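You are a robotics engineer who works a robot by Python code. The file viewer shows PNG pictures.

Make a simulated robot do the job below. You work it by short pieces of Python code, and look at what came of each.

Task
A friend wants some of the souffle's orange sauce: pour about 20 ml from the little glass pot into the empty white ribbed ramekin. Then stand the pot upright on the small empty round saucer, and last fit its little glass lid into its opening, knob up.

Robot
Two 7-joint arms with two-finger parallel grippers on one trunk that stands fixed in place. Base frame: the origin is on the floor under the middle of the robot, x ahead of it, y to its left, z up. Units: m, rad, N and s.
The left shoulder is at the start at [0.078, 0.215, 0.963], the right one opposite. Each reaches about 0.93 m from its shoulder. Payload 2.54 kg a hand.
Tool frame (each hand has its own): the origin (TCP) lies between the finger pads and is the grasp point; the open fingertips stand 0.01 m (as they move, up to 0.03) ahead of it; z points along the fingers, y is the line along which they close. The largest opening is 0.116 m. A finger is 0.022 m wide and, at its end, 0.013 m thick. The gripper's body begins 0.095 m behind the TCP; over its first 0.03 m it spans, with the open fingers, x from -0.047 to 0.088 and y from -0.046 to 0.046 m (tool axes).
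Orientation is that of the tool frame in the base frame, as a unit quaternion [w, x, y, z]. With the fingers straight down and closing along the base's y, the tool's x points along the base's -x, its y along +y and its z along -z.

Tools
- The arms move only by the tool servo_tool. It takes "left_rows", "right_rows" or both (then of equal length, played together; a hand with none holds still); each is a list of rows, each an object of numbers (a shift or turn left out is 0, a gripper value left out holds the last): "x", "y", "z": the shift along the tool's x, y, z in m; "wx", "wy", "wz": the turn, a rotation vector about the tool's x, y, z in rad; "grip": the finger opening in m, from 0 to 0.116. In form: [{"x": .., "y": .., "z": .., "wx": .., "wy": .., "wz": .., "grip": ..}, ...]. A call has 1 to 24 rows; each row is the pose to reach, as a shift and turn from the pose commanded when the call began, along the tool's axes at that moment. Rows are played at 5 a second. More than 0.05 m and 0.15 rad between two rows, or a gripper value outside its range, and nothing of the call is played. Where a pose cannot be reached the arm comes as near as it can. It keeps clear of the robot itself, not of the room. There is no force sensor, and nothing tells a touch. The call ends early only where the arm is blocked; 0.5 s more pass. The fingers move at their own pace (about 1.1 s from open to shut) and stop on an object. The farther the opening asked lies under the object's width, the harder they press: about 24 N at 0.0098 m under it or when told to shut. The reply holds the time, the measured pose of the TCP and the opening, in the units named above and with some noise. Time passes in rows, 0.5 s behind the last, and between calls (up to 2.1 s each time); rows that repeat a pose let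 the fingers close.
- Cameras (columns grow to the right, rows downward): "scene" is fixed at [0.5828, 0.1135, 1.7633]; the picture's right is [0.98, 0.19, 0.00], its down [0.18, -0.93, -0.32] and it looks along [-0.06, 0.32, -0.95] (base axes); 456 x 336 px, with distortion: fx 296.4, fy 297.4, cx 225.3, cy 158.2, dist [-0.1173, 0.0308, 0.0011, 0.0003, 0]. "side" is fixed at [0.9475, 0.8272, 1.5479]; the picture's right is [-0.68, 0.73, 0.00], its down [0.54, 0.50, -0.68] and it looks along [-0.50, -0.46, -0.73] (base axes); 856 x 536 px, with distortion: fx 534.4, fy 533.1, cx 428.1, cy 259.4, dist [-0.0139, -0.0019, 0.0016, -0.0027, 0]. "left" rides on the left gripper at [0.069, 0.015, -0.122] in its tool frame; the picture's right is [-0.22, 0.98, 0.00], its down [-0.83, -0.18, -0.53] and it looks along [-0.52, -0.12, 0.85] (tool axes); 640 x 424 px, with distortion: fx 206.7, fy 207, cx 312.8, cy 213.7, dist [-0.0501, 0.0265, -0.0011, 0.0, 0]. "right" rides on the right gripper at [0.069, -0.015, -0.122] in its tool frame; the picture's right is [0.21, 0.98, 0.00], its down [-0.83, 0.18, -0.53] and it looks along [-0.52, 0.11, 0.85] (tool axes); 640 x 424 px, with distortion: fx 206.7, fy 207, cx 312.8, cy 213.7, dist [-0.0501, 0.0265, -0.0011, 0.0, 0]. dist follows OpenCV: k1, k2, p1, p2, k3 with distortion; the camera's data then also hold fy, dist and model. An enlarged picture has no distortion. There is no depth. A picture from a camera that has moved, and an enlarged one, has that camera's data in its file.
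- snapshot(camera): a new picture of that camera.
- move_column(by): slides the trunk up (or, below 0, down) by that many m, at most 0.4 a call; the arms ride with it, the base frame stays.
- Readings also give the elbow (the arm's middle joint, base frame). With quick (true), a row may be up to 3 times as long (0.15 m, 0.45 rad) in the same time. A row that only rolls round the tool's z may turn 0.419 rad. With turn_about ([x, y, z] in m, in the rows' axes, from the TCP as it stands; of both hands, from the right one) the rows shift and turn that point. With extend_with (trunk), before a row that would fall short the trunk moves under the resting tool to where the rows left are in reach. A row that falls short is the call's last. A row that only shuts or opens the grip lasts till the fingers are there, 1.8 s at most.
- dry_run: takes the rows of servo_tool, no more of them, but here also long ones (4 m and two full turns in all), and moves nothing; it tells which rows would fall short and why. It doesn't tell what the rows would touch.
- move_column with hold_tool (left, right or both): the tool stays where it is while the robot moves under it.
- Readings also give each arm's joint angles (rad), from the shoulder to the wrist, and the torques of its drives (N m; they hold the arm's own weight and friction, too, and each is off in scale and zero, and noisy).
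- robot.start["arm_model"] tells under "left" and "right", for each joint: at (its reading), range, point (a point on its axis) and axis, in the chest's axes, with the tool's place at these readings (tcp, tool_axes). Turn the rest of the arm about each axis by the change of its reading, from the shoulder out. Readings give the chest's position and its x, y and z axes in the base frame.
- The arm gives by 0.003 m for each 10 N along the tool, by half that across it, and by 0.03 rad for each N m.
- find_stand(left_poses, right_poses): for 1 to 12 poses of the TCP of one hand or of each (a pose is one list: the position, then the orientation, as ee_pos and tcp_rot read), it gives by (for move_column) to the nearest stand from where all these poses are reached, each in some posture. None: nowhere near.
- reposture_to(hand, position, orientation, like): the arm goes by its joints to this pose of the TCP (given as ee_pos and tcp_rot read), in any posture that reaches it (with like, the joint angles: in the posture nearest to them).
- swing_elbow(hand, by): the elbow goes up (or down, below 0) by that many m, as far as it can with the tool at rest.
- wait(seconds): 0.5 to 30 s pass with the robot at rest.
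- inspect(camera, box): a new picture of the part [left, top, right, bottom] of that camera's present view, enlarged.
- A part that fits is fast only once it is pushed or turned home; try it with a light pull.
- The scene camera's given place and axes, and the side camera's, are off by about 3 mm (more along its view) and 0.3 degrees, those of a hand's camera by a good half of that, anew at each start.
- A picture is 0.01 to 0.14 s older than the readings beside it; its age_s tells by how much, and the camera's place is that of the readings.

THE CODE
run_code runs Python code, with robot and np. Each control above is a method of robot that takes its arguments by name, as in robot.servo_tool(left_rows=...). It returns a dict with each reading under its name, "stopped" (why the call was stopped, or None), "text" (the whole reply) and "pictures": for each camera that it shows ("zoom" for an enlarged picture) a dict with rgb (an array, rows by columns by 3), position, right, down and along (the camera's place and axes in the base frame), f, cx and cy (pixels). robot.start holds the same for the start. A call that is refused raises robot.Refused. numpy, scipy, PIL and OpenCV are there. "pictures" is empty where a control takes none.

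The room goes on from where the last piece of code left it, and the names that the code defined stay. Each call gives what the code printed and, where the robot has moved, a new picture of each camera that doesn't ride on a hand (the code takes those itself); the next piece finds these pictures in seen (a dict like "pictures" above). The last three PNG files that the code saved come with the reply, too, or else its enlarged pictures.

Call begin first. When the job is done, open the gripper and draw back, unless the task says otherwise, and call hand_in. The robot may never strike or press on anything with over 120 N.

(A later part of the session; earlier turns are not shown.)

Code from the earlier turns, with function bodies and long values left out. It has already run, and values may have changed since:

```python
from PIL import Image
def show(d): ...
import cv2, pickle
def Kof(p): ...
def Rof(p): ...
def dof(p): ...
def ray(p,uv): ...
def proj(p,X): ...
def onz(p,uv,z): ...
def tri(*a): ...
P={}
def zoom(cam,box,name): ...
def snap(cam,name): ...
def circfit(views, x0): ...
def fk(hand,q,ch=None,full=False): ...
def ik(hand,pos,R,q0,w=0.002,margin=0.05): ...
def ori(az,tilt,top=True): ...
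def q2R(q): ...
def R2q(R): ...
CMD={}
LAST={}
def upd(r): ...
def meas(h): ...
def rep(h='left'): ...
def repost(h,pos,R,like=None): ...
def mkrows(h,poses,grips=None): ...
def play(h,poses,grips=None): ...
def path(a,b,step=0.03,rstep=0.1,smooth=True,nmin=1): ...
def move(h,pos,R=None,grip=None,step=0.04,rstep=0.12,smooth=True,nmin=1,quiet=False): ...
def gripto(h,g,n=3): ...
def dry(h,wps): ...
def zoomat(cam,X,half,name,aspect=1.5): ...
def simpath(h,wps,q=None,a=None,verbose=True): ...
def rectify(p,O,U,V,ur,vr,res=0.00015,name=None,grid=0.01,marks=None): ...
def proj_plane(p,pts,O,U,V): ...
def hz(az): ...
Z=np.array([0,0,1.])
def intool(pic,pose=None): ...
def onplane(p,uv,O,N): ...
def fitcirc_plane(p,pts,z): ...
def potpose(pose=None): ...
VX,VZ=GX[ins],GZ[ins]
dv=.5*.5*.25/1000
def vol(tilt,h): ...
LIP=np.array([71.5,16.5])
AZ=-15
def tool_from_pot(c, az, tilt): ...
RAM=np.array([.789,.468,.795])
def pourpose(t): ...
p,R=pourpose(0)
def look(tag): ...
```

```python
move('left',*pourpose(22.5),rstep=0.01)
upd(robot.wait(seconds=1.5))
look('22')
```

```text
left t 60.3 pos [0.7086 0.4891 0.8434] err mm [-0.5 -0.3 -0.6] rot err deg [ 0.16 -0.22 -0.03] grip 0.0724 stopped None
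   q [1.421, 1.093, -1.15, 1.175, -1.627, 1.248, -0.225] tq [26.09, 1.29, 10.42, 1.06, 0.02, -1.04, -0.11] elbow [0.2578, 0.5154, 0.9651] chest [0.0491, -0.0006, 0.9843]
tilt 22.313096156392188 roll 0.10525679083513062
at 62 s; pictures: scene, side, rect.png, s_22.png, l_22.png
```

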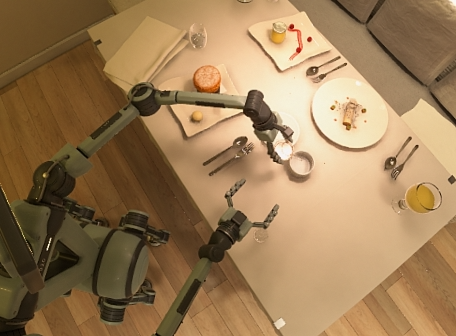

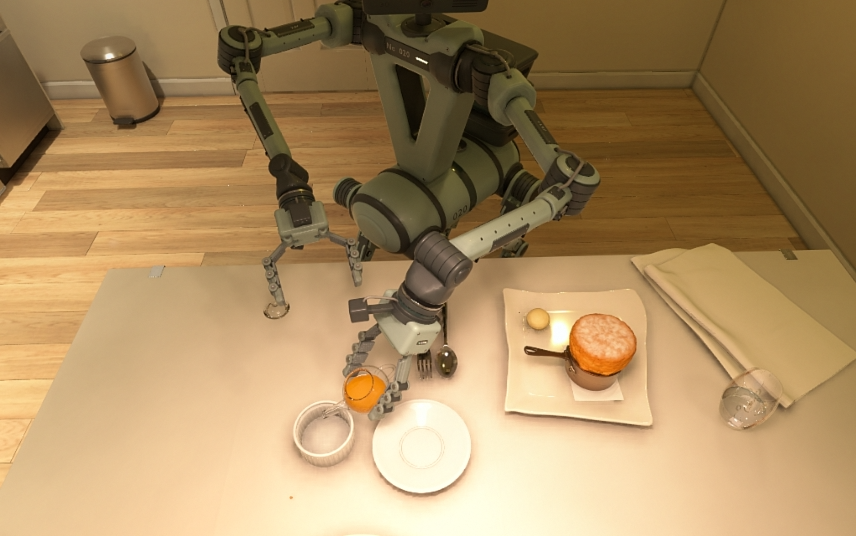

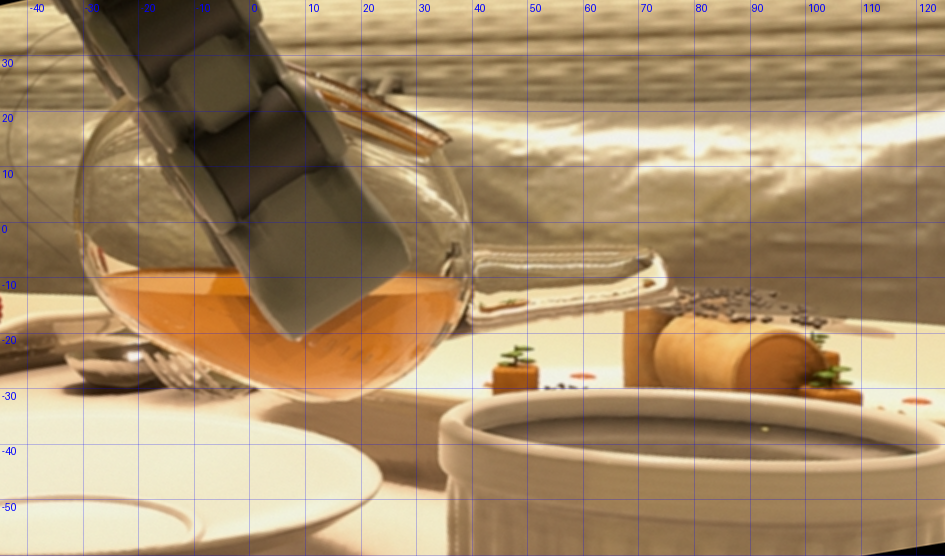

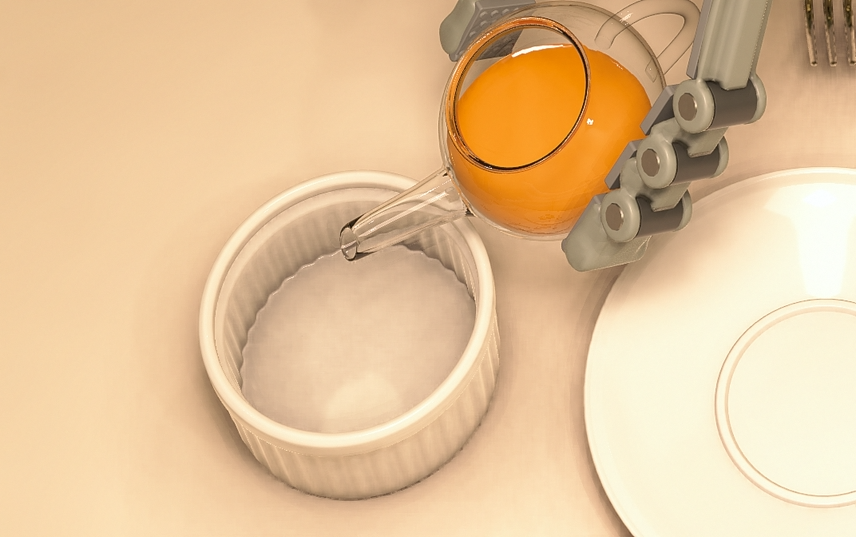

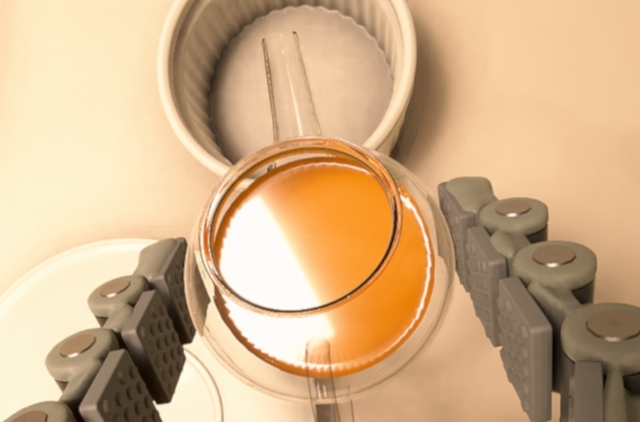

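```python
def orange_frac():
    p=robot.inspect(camera='side',box=[280,390,370,475])['pictures']['zoom']
    im=p['rgb'].astype(int); m=np.zeros(im.shape[:2],np.uint8); cv2.ellipse(m,(420,260),(150,130),-30,0,360,1,-1)
    o=(im[...,0]-im[...,2]>140)&(im[...,2]<90)&(m>0)
    return o.sum(),p
print(orange_frac()[0])
for t in (23.5,24.5,25.5,26.5):
    move('left',*pourpose(t),rstep=0.01,quiet=True)
    upd(robot.wait(seconds=1.0))
    n,p=orange_frac(); print(t,LAST['time_s'],n)
    if n>100: break
TCUR=t
look('a')
```

```text
0
23.5 63.7 0
24.5 65.5 0
25.5 67.5 0
26.5 69.3 936
tilt 26.43308407506134 roll 0.28967744716976873
at 69 s; pictures: scene, side, rect.png, s_a.png, l_a.png
```

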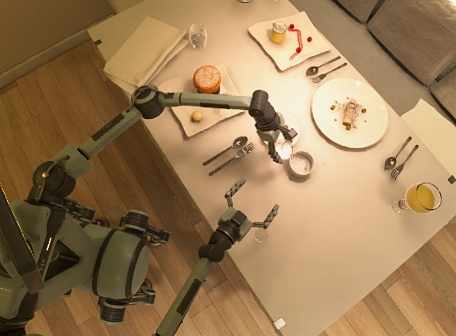

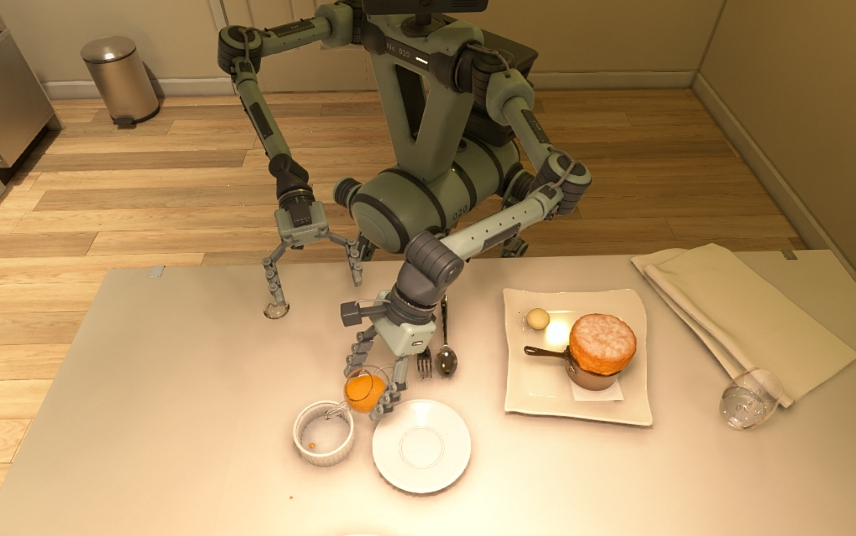

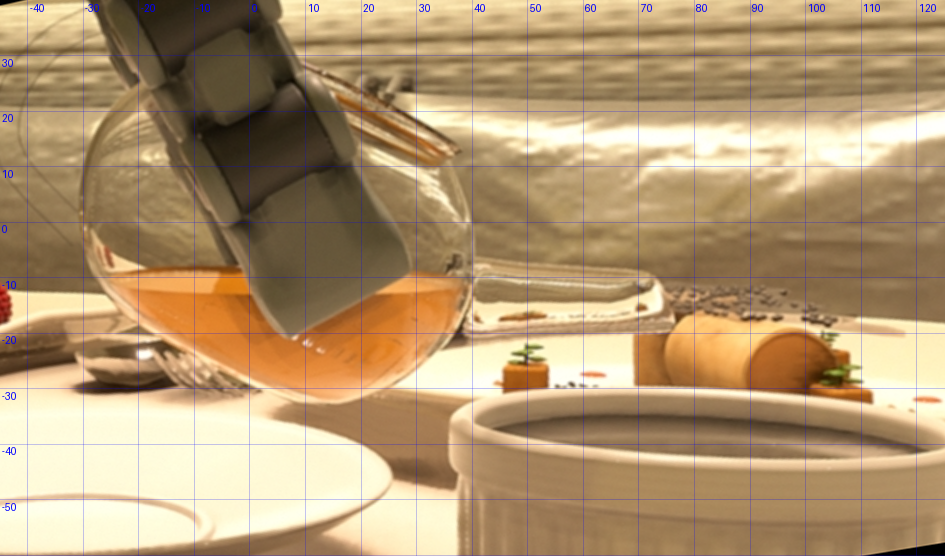

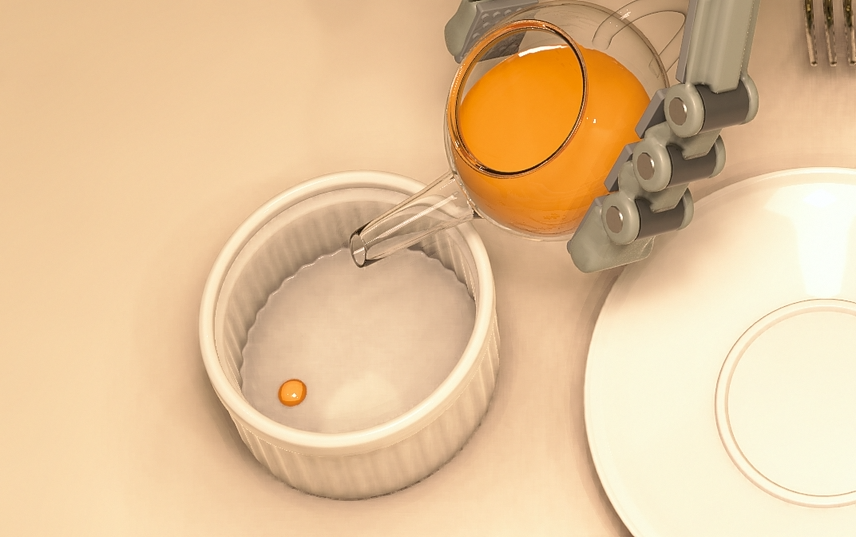

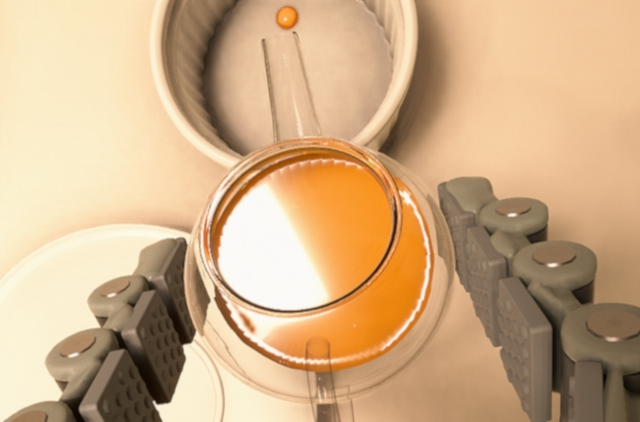

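```python
print(onz(P['s_a'],(292,392),.757))
def pourpose(t):
    c=RAM-hz(AZ)*0.085; c[2]=.832+0.008*max(0,1-t/15)
    return tool_from_pot(c,AZ,t)
move('left',*pourpose(26.5),step=0.003,quiet=True);print(LAST['time_s'],orange_frac()[0])
move('left',*pourpose(28),rstep=0.01);print(LAST['time_s'],orange_frac()[0])
upd(robot.wait(seconds=1.0));print(LAST['time_s'],orange_frac()[0])
look('b')
```

```text
[0.8111 0.4601 0.757 ]
70.4 1611
left t 71.7 pos [0.7042 0.4908 0.8454] err mm [ 0.8 -0.1  1. ] rot err deg [ 0.02  0.41 -0.13] grip 0.0724 stopped None
   q [1.471, 1.04, -1.173, 1.098, -1.651, 1.37, -0.237] tq [26.76, 0.67, 9.4, 1.57, -0.06, -0.9, 0.05] elbow [0.2712, 0.5079, 0.9738] chest [0.0491, -0.0006, 0.9843]
71.7 3772
73.3 10982
tilt 28.401930979047417 roll -0.08372007853261856
at 74 s; pictures: scene, side, rect.png, s_b.png, l_b.png
```

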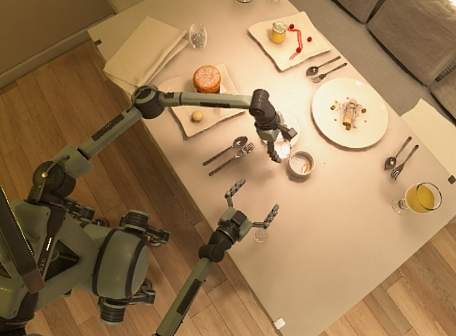

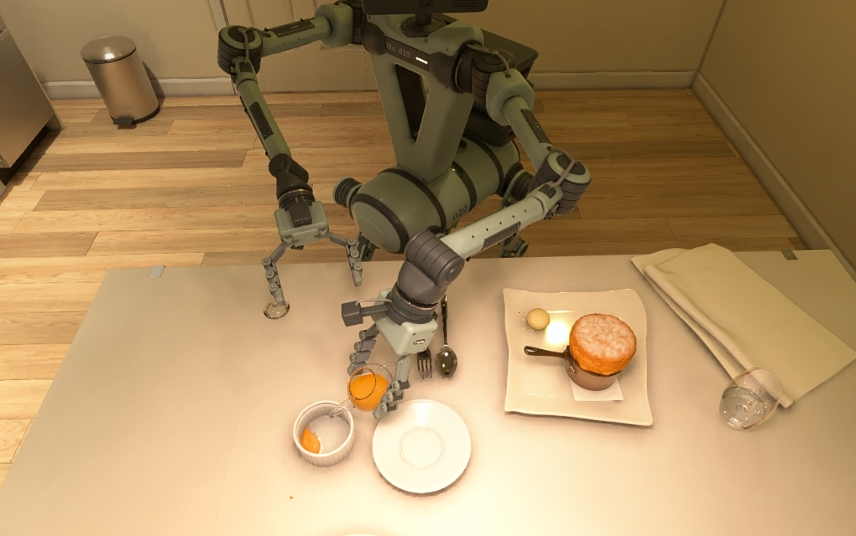

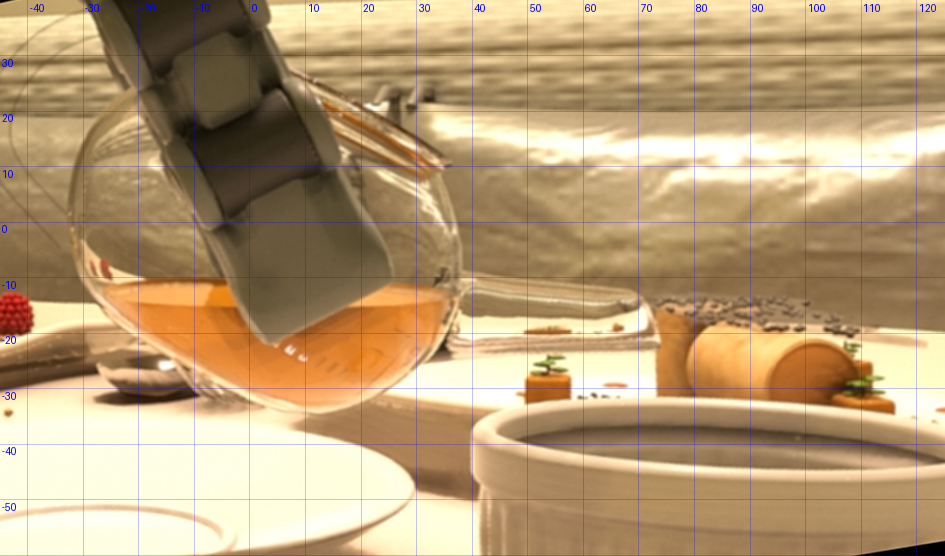

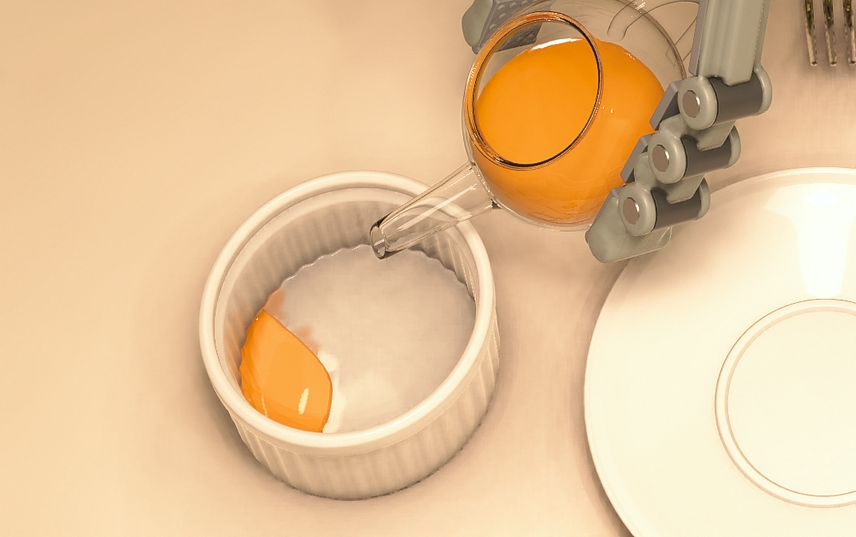

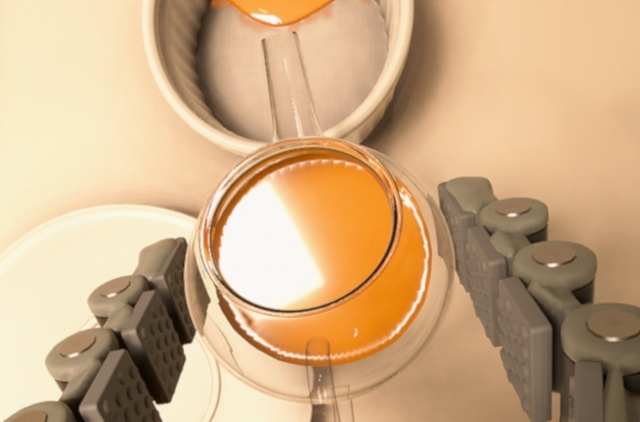

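```python
def depth_model(t,V):
    tt=np.radians(t); hh=np.sort(VZ*np.cos(tt)-VX*np.sin(tt)); return hh[int(V/dv)]-hh[0]
def gauge(pic,c,save=None):
    res=0.0001
    im=rectify(pic,c,hz(AZ),Z,(-.04,.045),(-.04,0.0),res=res,name=save).astype(float)
    s=(im[...,0]-im[...,2])/(im[...,0]+20)
    def edge(u0,u1,top):
        pr=s[:,int((u0+40)*10):int((u1+40)*10)].mean(1)
        hi=np.percentile(pr,85)
        idx=np.where(pr>0.52)[0]
        return -(idx[0] if top else idx[-1])/10
    return edge(-14,-10,True),edge(8,16,False)
c,Rp=potpose()
for k in ('15','20','22','a','b'):
    a,b=gauge(P['r_'+k],c); print(k,a,b,round(a-b,2))
for t in (15,20,22,26.4,28.4,30,32): print(t,[round(depth_model(t,V),2) for V in (38,33,28,23,18)])
move('left',*pourpose(29.7),rstep=0.01)
for i in range(3):
    upd(robot.wait(seconds=1.5)); c,Rp=potpose()
    pic=zoomat('right',c+[0,0,-.01],34,'r_t'); a,b=gauge(pic,c); print(LAST['time_s'],a,b,round(a-b,2),orange_frac()[0])
look('c')
```

```text
15 -9.5 -29.8 20.3
20 -9.8 -30.5 20.7
22 -9.7 -30.7 21.0
a -9.7 -31.5 21.8
b -9.9 -32.5 22.6
15 [np.float64(18.7), np.float64(17.2), np.float64(15.62), np.float64(13.96), np.float64(12.19)]
20 [np.float64(19.61), np.float64(18.09), np.float64(16.49), np.float64(14.82), np.float64(13.01)]
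22 [np.float64(19.9), np.float64(18.37), np.float64(16.78), np.float64(15.09), np.float64(13.27)]
26.4 [np.float64(20.38), np.float64(18.83), np.float64(17.23), np.float64(15.49), np.float64(13.65)]
28.4 [np.float64(20.72), np.float64(19.16), np.float64(17.53), np.float64(15.8), np.float64(13.91)]
30 [np.float64(20.95), np.float64(19.38), np.float64(17.74), np.float64(15.99), np.float64(14.08)]
32 [np.float64(21.2), np.float64(19.61), np.float64(17.97), np.float64(16.22), np.float64(14.26)]
left t 75.0 pos [0.7036 0.4914 0.8458] err mm [-0.2  0.6  1.2] rot err deg [-0.   0.  -0.2] grip 0.0724 stopped None
   q [1.487, 1.019, -1.18, 1.07, -1.662, 1.398, -0.244] tq [26.88, 0.9, 9.64, 1.39, 0.03, -0.82, -0.13] elbow [0.2773, 0.5042, 0.9762] chest [0.0491, -0.0005, 0.9843]
76.7 -10.7 -31.6 20.9 20559
78.6 -10.8 -31.7 20.9 20536
80.1 -10.8 -31.6 20.8 20530
tilt 29.592507887176883 roll 0.00905187327276491
at 80 s; pictures: scene, side, rect.png, s_c.png, l_c.png
```

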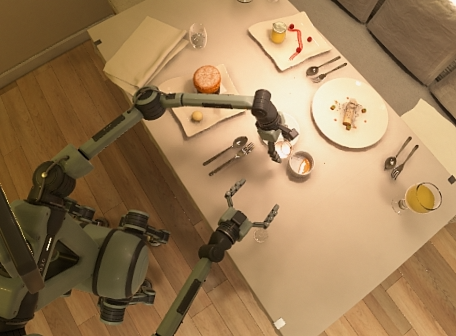

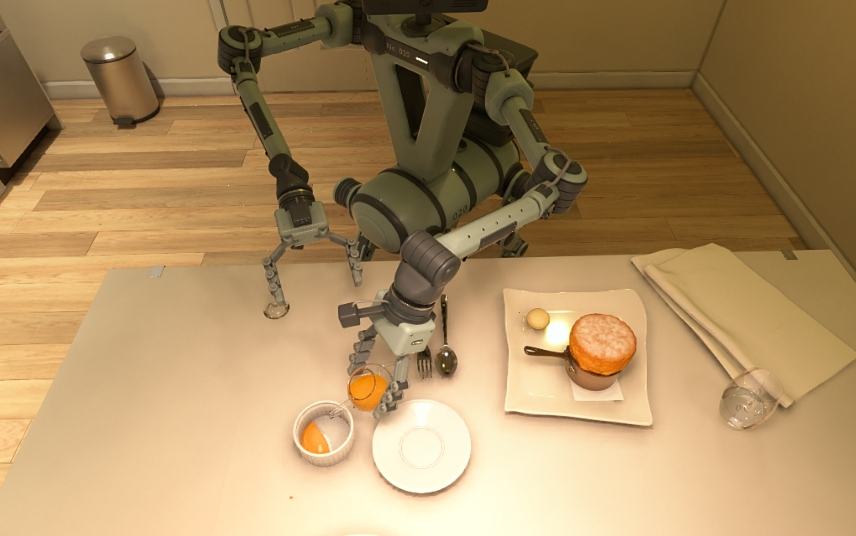

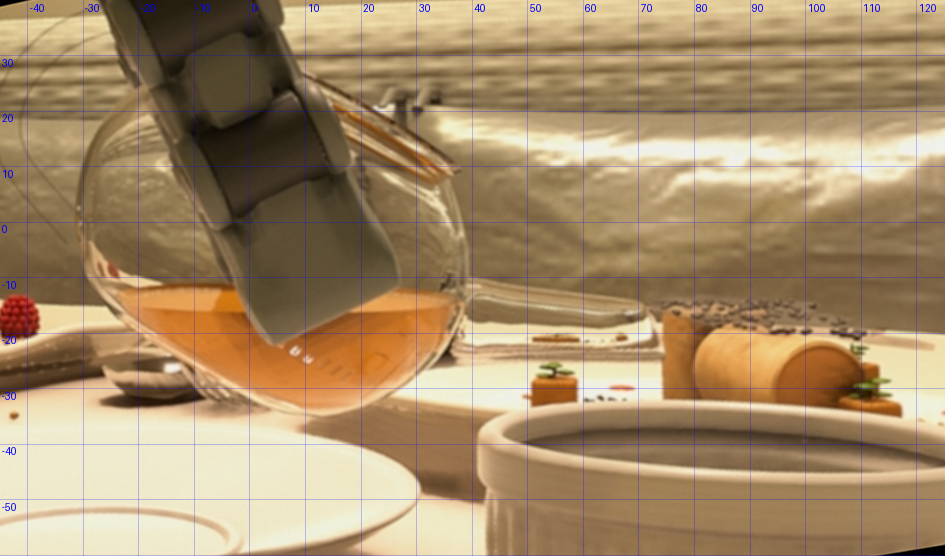

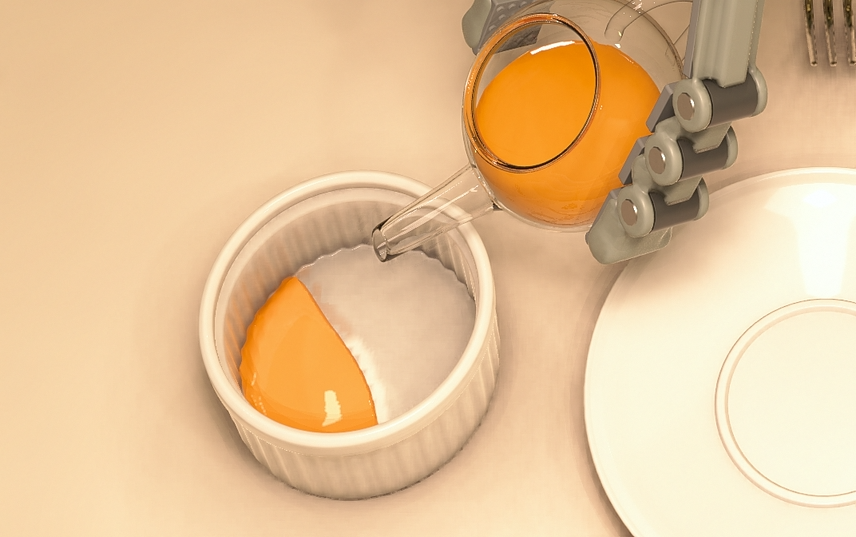

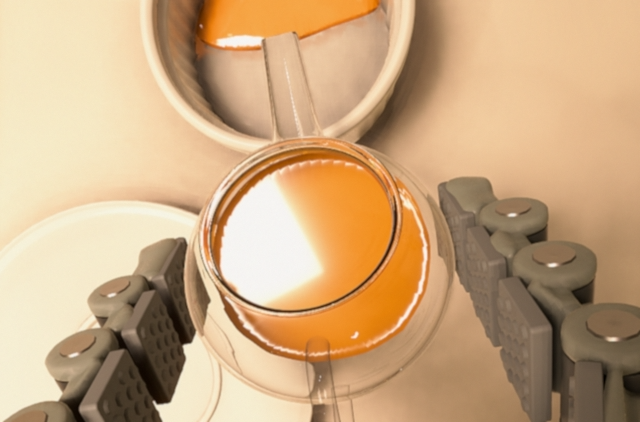

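```python
def pourpose2(t):
    tt=np.radians(t); lip=RAM-hz(AZ)*0.0147; lip[2]=.8112
    c=lip-hz(AZ)*(LIP[0]*np.cos(tt)+LIP[1]*np.sin(tt))/1000-Z*(LIP[1]*np.cos(tt)-LIP[0]*np.sin(tt))/1000
    return tool_from_pot(c,AZ,t)
print(pourpose2(29.7)[0],CMD['left'][0])
dry('left',[pourpose2(t) for t in (35,40,45)])
def Vest(t,D):
    Vs=np.arange(8,42,1.0); return float(np.interp(D-1.25,[depth_model(t,V) for V in Vs],Vs))
def readg():
    c,Rp=potpose(); t=np.degrees(np.arcsin(-Rp[2,0]))
    pic=zoomat('right',c+[0,0,-.01],34,'r_t'); a,b=gauge(pic,c); V=Vest(t,a-b)
    print('time',LAST['time_s'],'tilt %.1f'%t,a,b,'D %.1f out %.1f'%(a-b,38-V),orange_frac()[0]); return 38-V
for t in (31.5,33.2,35):
    move('left',*pourpose2(t),rstep=0.012,quiet=True)
    upd(robot.wait(seconds=2)); 
    if readg()>14: break
TCUR=t
look('d')
```

```text
[0.7038 0.4908 0.8448] [0.7038 0.4908 0.8446]
every row is in reach
time 83.7 tilt 31.3 -11.4 -31.4 D 20.0 out 7.4 29273
time 87.0 tilt 32.9 -13.3 -32.7 D 19.4 out 9.7 39891
time 90.3 tilt 34.9 -13.6 -31.9 D 18.3 out 13.3 46183
tilt 34.867461257720976 roll -0.21886384410234258
at 90 s; pictures: scene, side, rect.png, s_d.png, l_d.png
```

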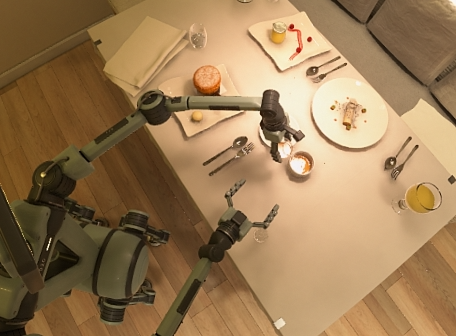

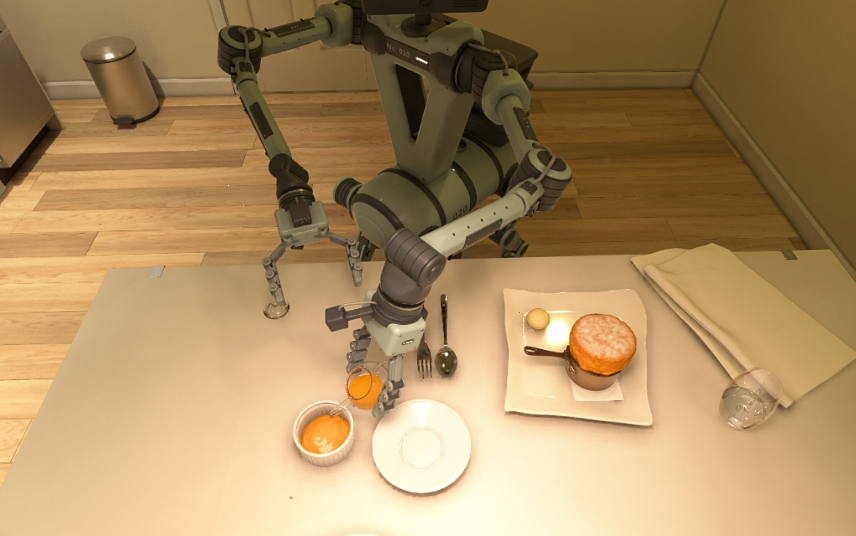

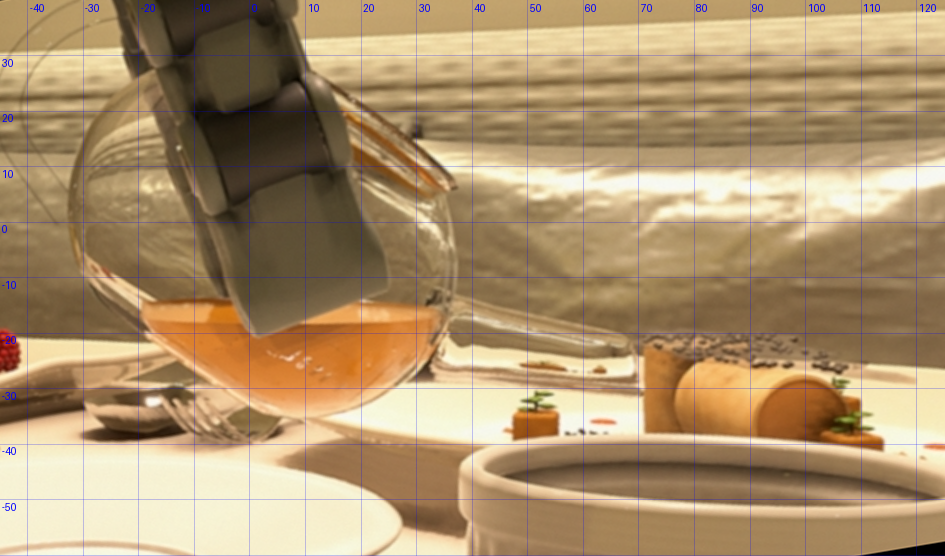

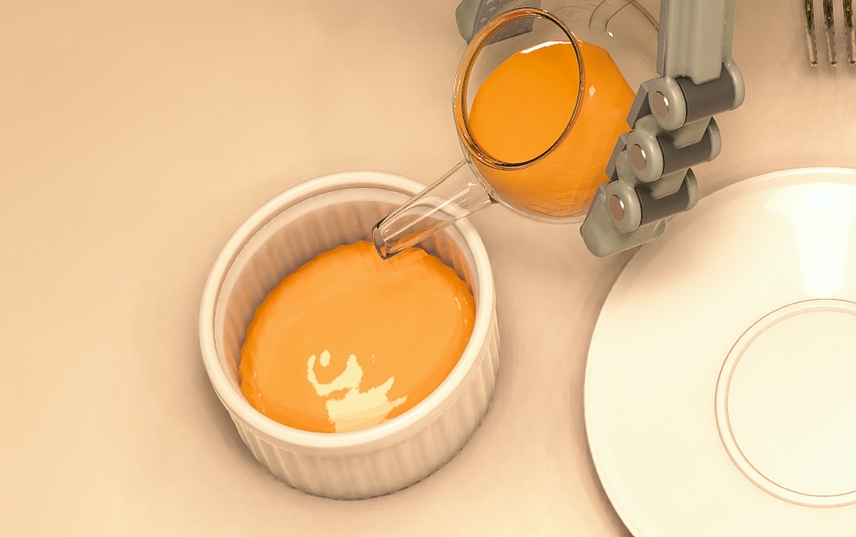

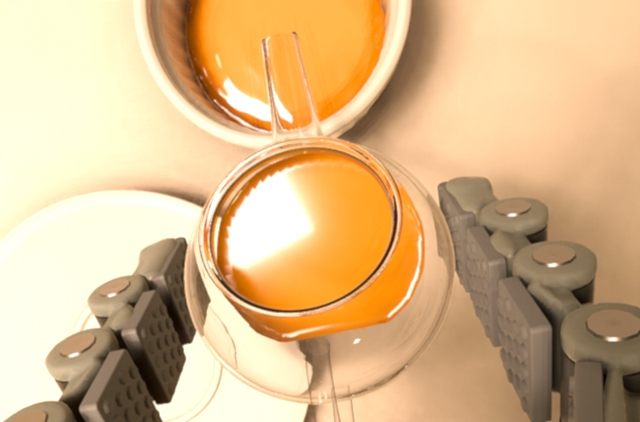

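```python
move('left',*pourpose2(36.5),rstep=0.012,quiet=True)
upd(robot.wait(seconds=2.5)); readg()
zoom('side',[280,390,370,475],'s_ram1')
move('left',*pourpose2(29.7),rstep=0.03,quiet=True)
move('left',*pourpose(18),rstep=0.04,quiet=True)
upd(robot.wait(seconds=1.5))
move('left',*pourpose(0),rstep=0.04)
def upright_level(tag):
    # raise the pot so that the sauce level is at the right camera's height
    upd(robot.wait(seconds=1.5))
    c,Rp=potpose()
    zoomat('right',c+[0,0,-.01],34,'r_'+tag)
    print(P['r_'+tag]['position'],c)
    rectify(P['r_'+tag],c,Rp[:,0],Rp[:,2],(-.040,.044),(-.034,.034),name='rect',res=0.0001,grid=0.005)
p,R=CMD['left']
move('left',p+[-.03,-.03,.02],R,step=0.015)
upright_level('u1')
```

```text
time 94.0 tilt 36.4 -14.1 -31.7 D 17.6 out 15.3 47304
left t 102.1 pos [0.6972 0.4915 0.8497] err mm [-1.  -0.8  0.4] rot err deg [-0.03  0.22 -0.07] grip 0.0724 stopped None
   q [1.169, 1.333, -1.07, 1.447, -1.456, 0.731, -0.267] tq [19.66, 5.12, 12.39, 0.93, 0.09, -1.63, -0.08] elbow [0.172, 0.5483, 0.9562] chest [0.049, -0.0005, 0.9843]
left t 103.4 pos [0.6669 0.4628 0.8694] err mm [-1.3  0.5  0.1] rot err deg [ 0.04  0.37 -0.16] grip 0.0724 stopped None
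   q [1.175, 1.419, -1.066, 1.63, -1.536, 0.735, -0.105] tq [18.31, 4.35, 12.63, -0.21, -0.03, -1.58, -0.09] elbow [0.1474, 0.5577, 0.9663] chest [0.049, -0.0006, 0.9843]
[0.6002 0.1811 0.8454] [0.6759 0.4605 0.8604]
at 105 s; pictures: scene, side, s_ram1.png, r_u1.png, rect.png
```

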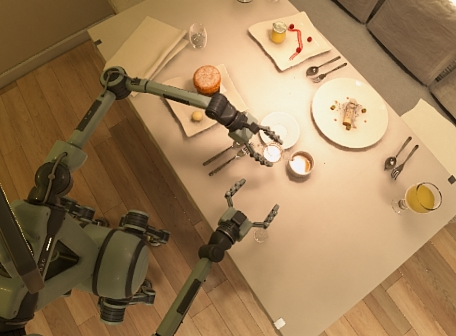

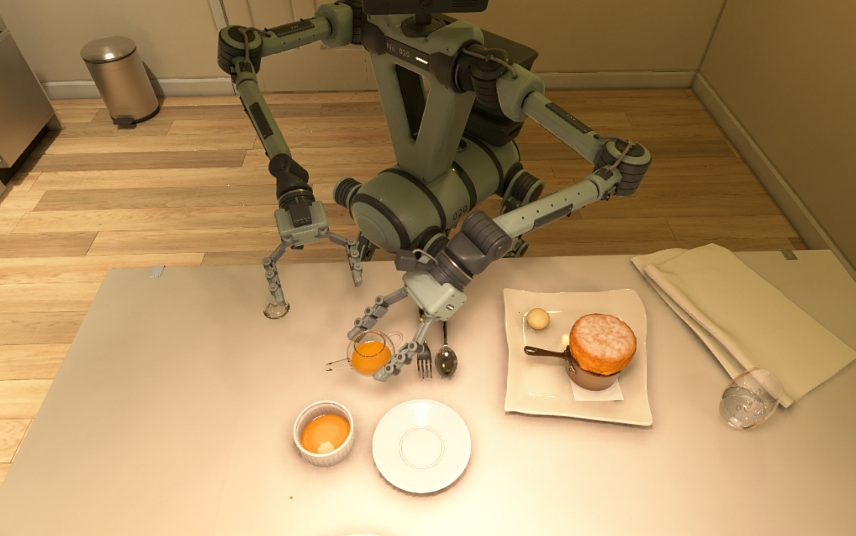

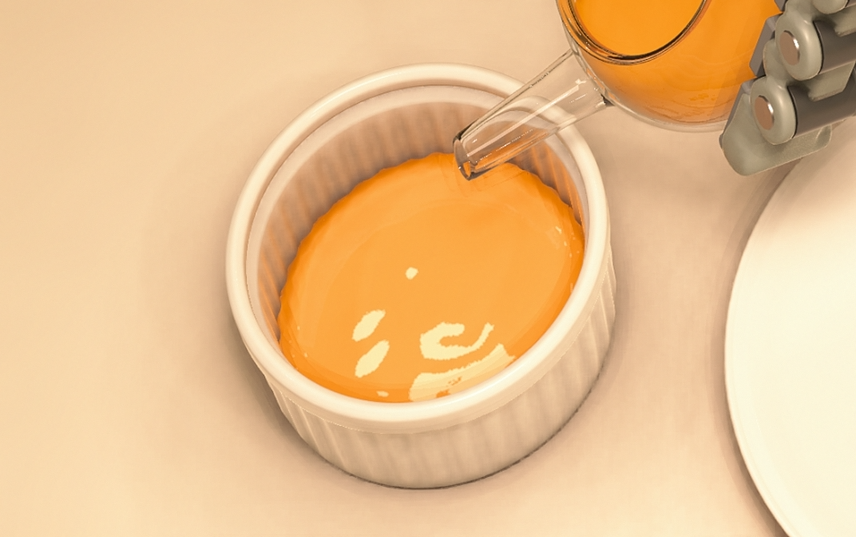

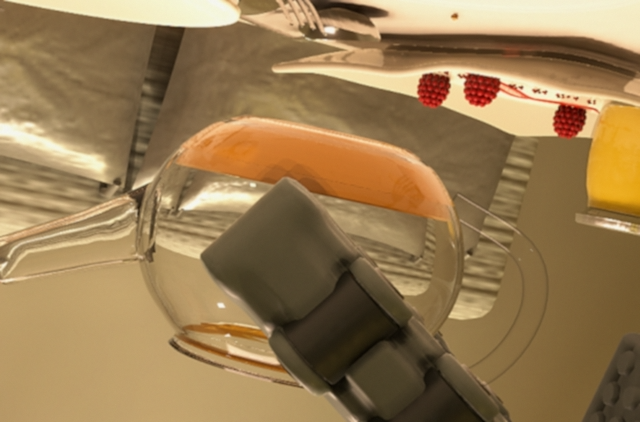

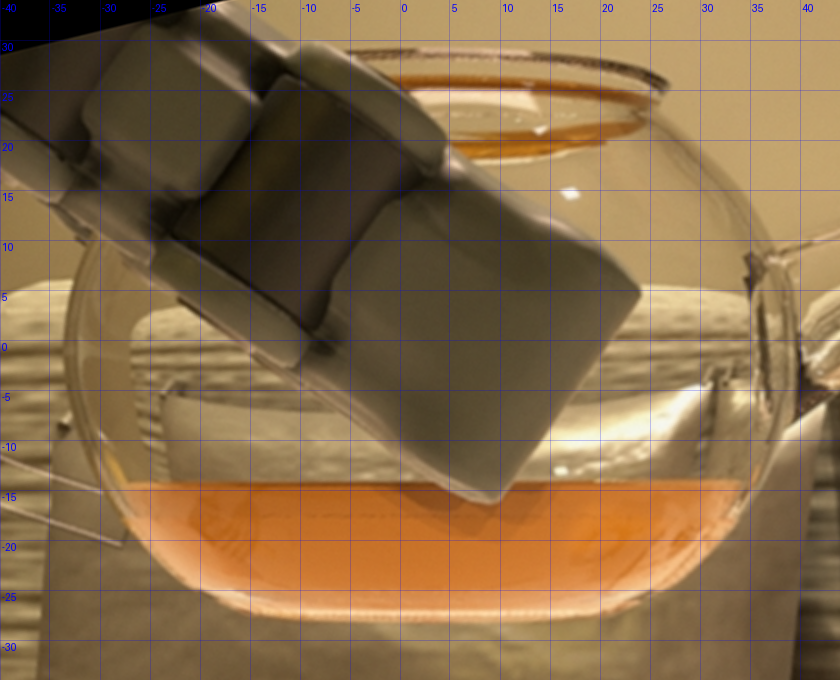

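```python
zoom('side',[280,390,370,475],'s_ram2')
def sbs(names,box,k=4,name='cmp'):
    ims=[cv2.resize(P[n]['rgb'][box[1]:box[3],box[0]:box[2]],None,fx=k,fy=k,interpolation=cv2.INTER_CUBIC) for n in names]
    Image.fromarray(np.vstack(ims)).save(name+'.png')
sbs(['s_ram0','s_ram2'],[330,125,560,215])
print(P['s_ram0']['f'],proj(P['s_ram0'],[[.775,.435,.755],[.775,.435,.756]]))
zoom('scene',[280,145,322,185],'c_ram2')
```

```text
3361.3 [[397.3131 185.9329]
 [396.7284 184.0929]]
at 105 s; pictures: s_ram2.png, cmp.png, c_ram2.png
```

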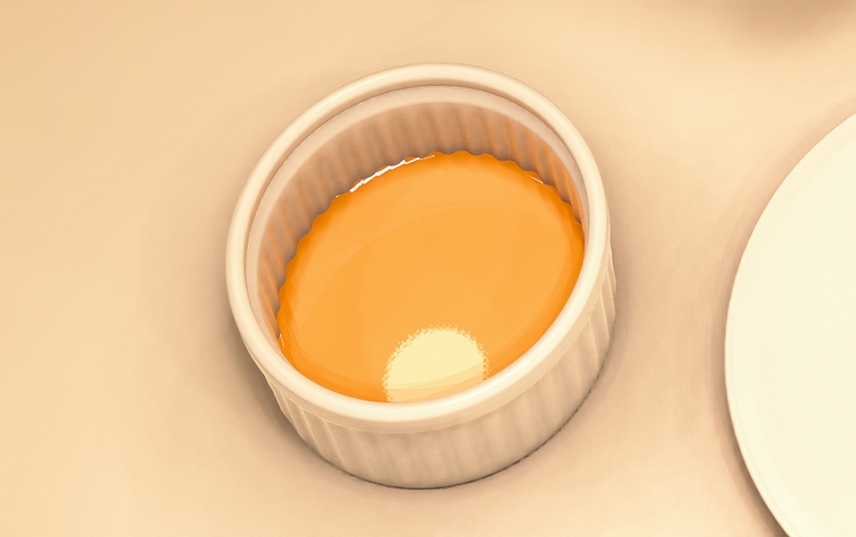

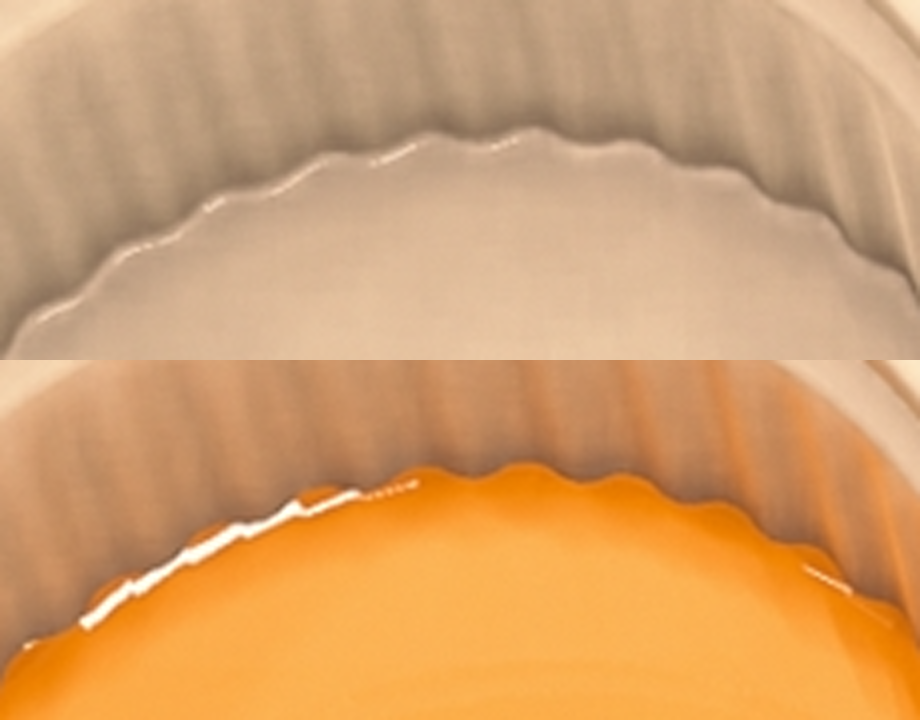

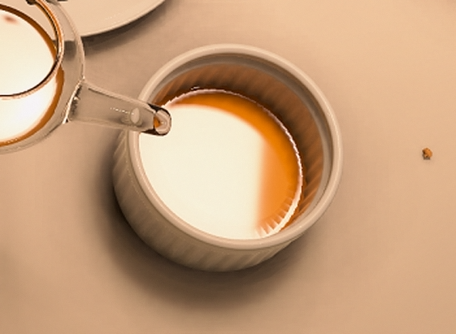

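```python
UP=CMD['left']
def pour_to(T,tag):
    move('left',*pourpose(0),step=0.015,quiet=True)
    move('left',*pourpose(15),rstep=0.05,quiet=True)
    move('left',*pourpose2(29.7),rstep=0.04,quiet=True)
    move('left',*pourpose2(TCUR-1),rstep=0.025,quiet=True)
    for t in np.linspace(TCUR,T,max(2,int(np.ceil((T-TCUR)/1.6))+1))[1:]:
        move('left',*pourpose2(t),rstep=0.012,quiet=True)
        upd(robot.wait(seconds=2.5)); readg()
    rep(); look(tag)
TCUR=36.5
pour_to(41,'e'); TCUR=41
```

```text
time 117.0 tilt 38.2 -16.1 -32.9 D 16.8 out 17.7 46341
time 120.5 tilt 39.2 -16.4 -32.6 D 16.2 out 19.2 48488
time 124.2 tilt 40.9 -17.1 -32.9 D 15.8 out 20.3 47513
left t 124.2 pos [0.7109 0.4894 0.8589] err mm [-0.7  0.6  0.3] rot err deg [-0.23  0.01 -0.08] grip 0.0724 stopped None
   q [1.597, 0.82, -1.21, 0.773, -1.752, 1.614, -0.33] tq [29.34, -0.09, 6.99, 2.01, -0.01, -0.46, -0.08] elbow [0.3307, 0.4609, 1.0014] chest [0.0491, -0.0006, 0.9843]
tilt 40.94890163501387 roll -0.2270935863280614
at 124 s; pictures: scene, side, rect.png, s_e.png, l_e.png
```

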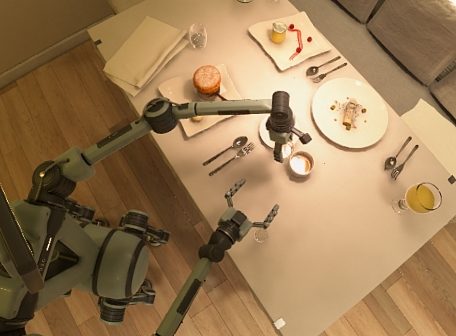

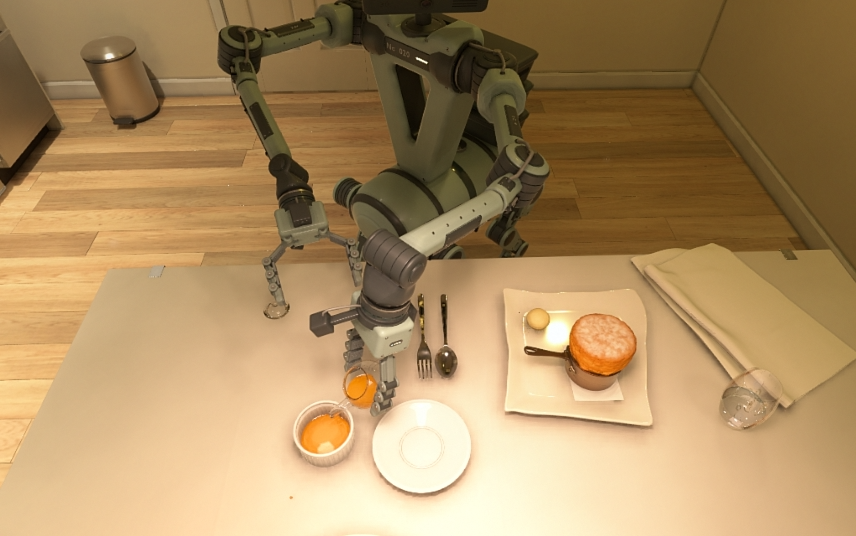

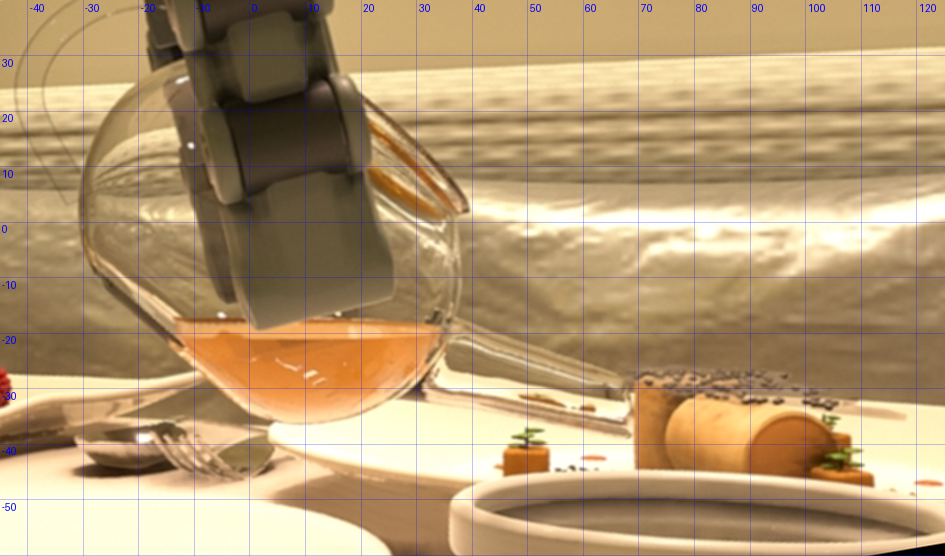

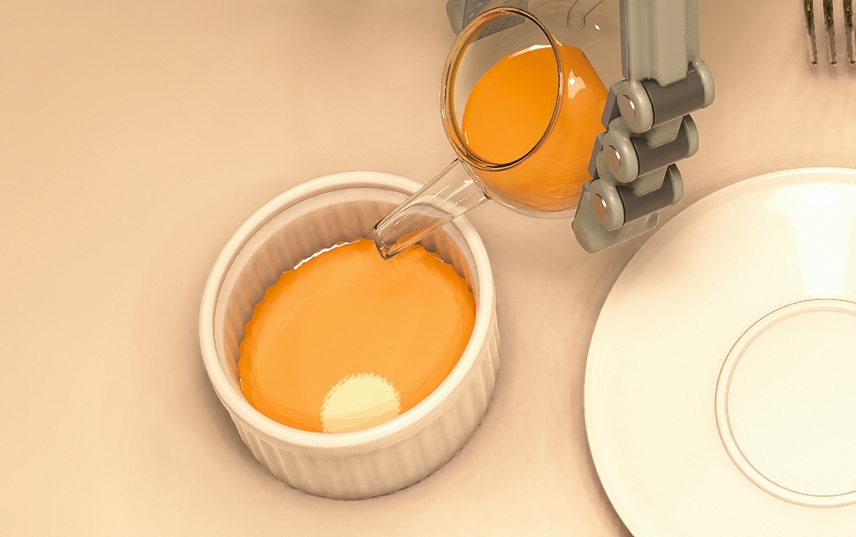

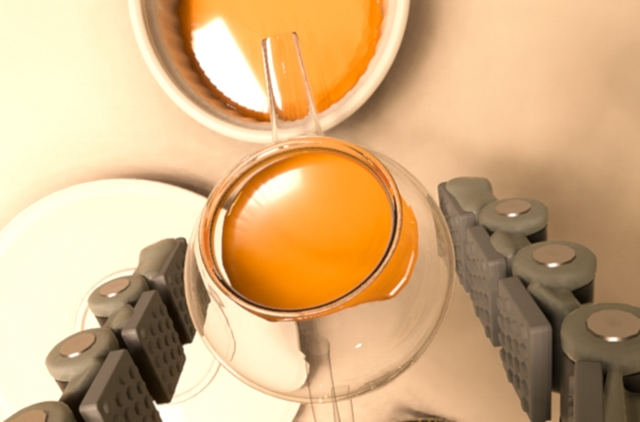

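```python
def level_back():
    move('left',*pourpose2(29.7),rstep=0.03,quiet=True)
    move('left',*pourpose(18),rstep=0.04,quiet=True)
    upd(robot.wait(seconds=1.5))
    move('left',*pourpose(0),rstep=0.04,quiet=True)
    move('left',*UP,step=0.015)
level_back()
upright_level('u2')
zoom('side',[280,390,370,475],'s_ram3')
sbs(['s_ram0','s_ram2','s_ram3'],[330,135,560,195])
Image.open('rect.png').save('rect.png')
```

```text
left t 134.4 pos [0.6685 0.4618 0.8693] err mm [ 0.3 -0.5 -0. ] rot err deg [ 0.24 -0.07 -0.16] grip 0.0724 stopped None
   q [1.136, 1.414, -1.023, 1.634, -1.553, 0.737, -0.098] tq [17.81, 4.43, 11.79, 0.03, -0.01, -1.6, -0.18] elbow [0.1457, 0.5574, 0.964] chest [0.049, -0.0006, 0.9843]
[0.6002 0.1811 0.8454] [0.6776 0.4596 0.8595]
at 136 s; pictures: scene, side, s_ram3.png, cmp.png, rect.png
```

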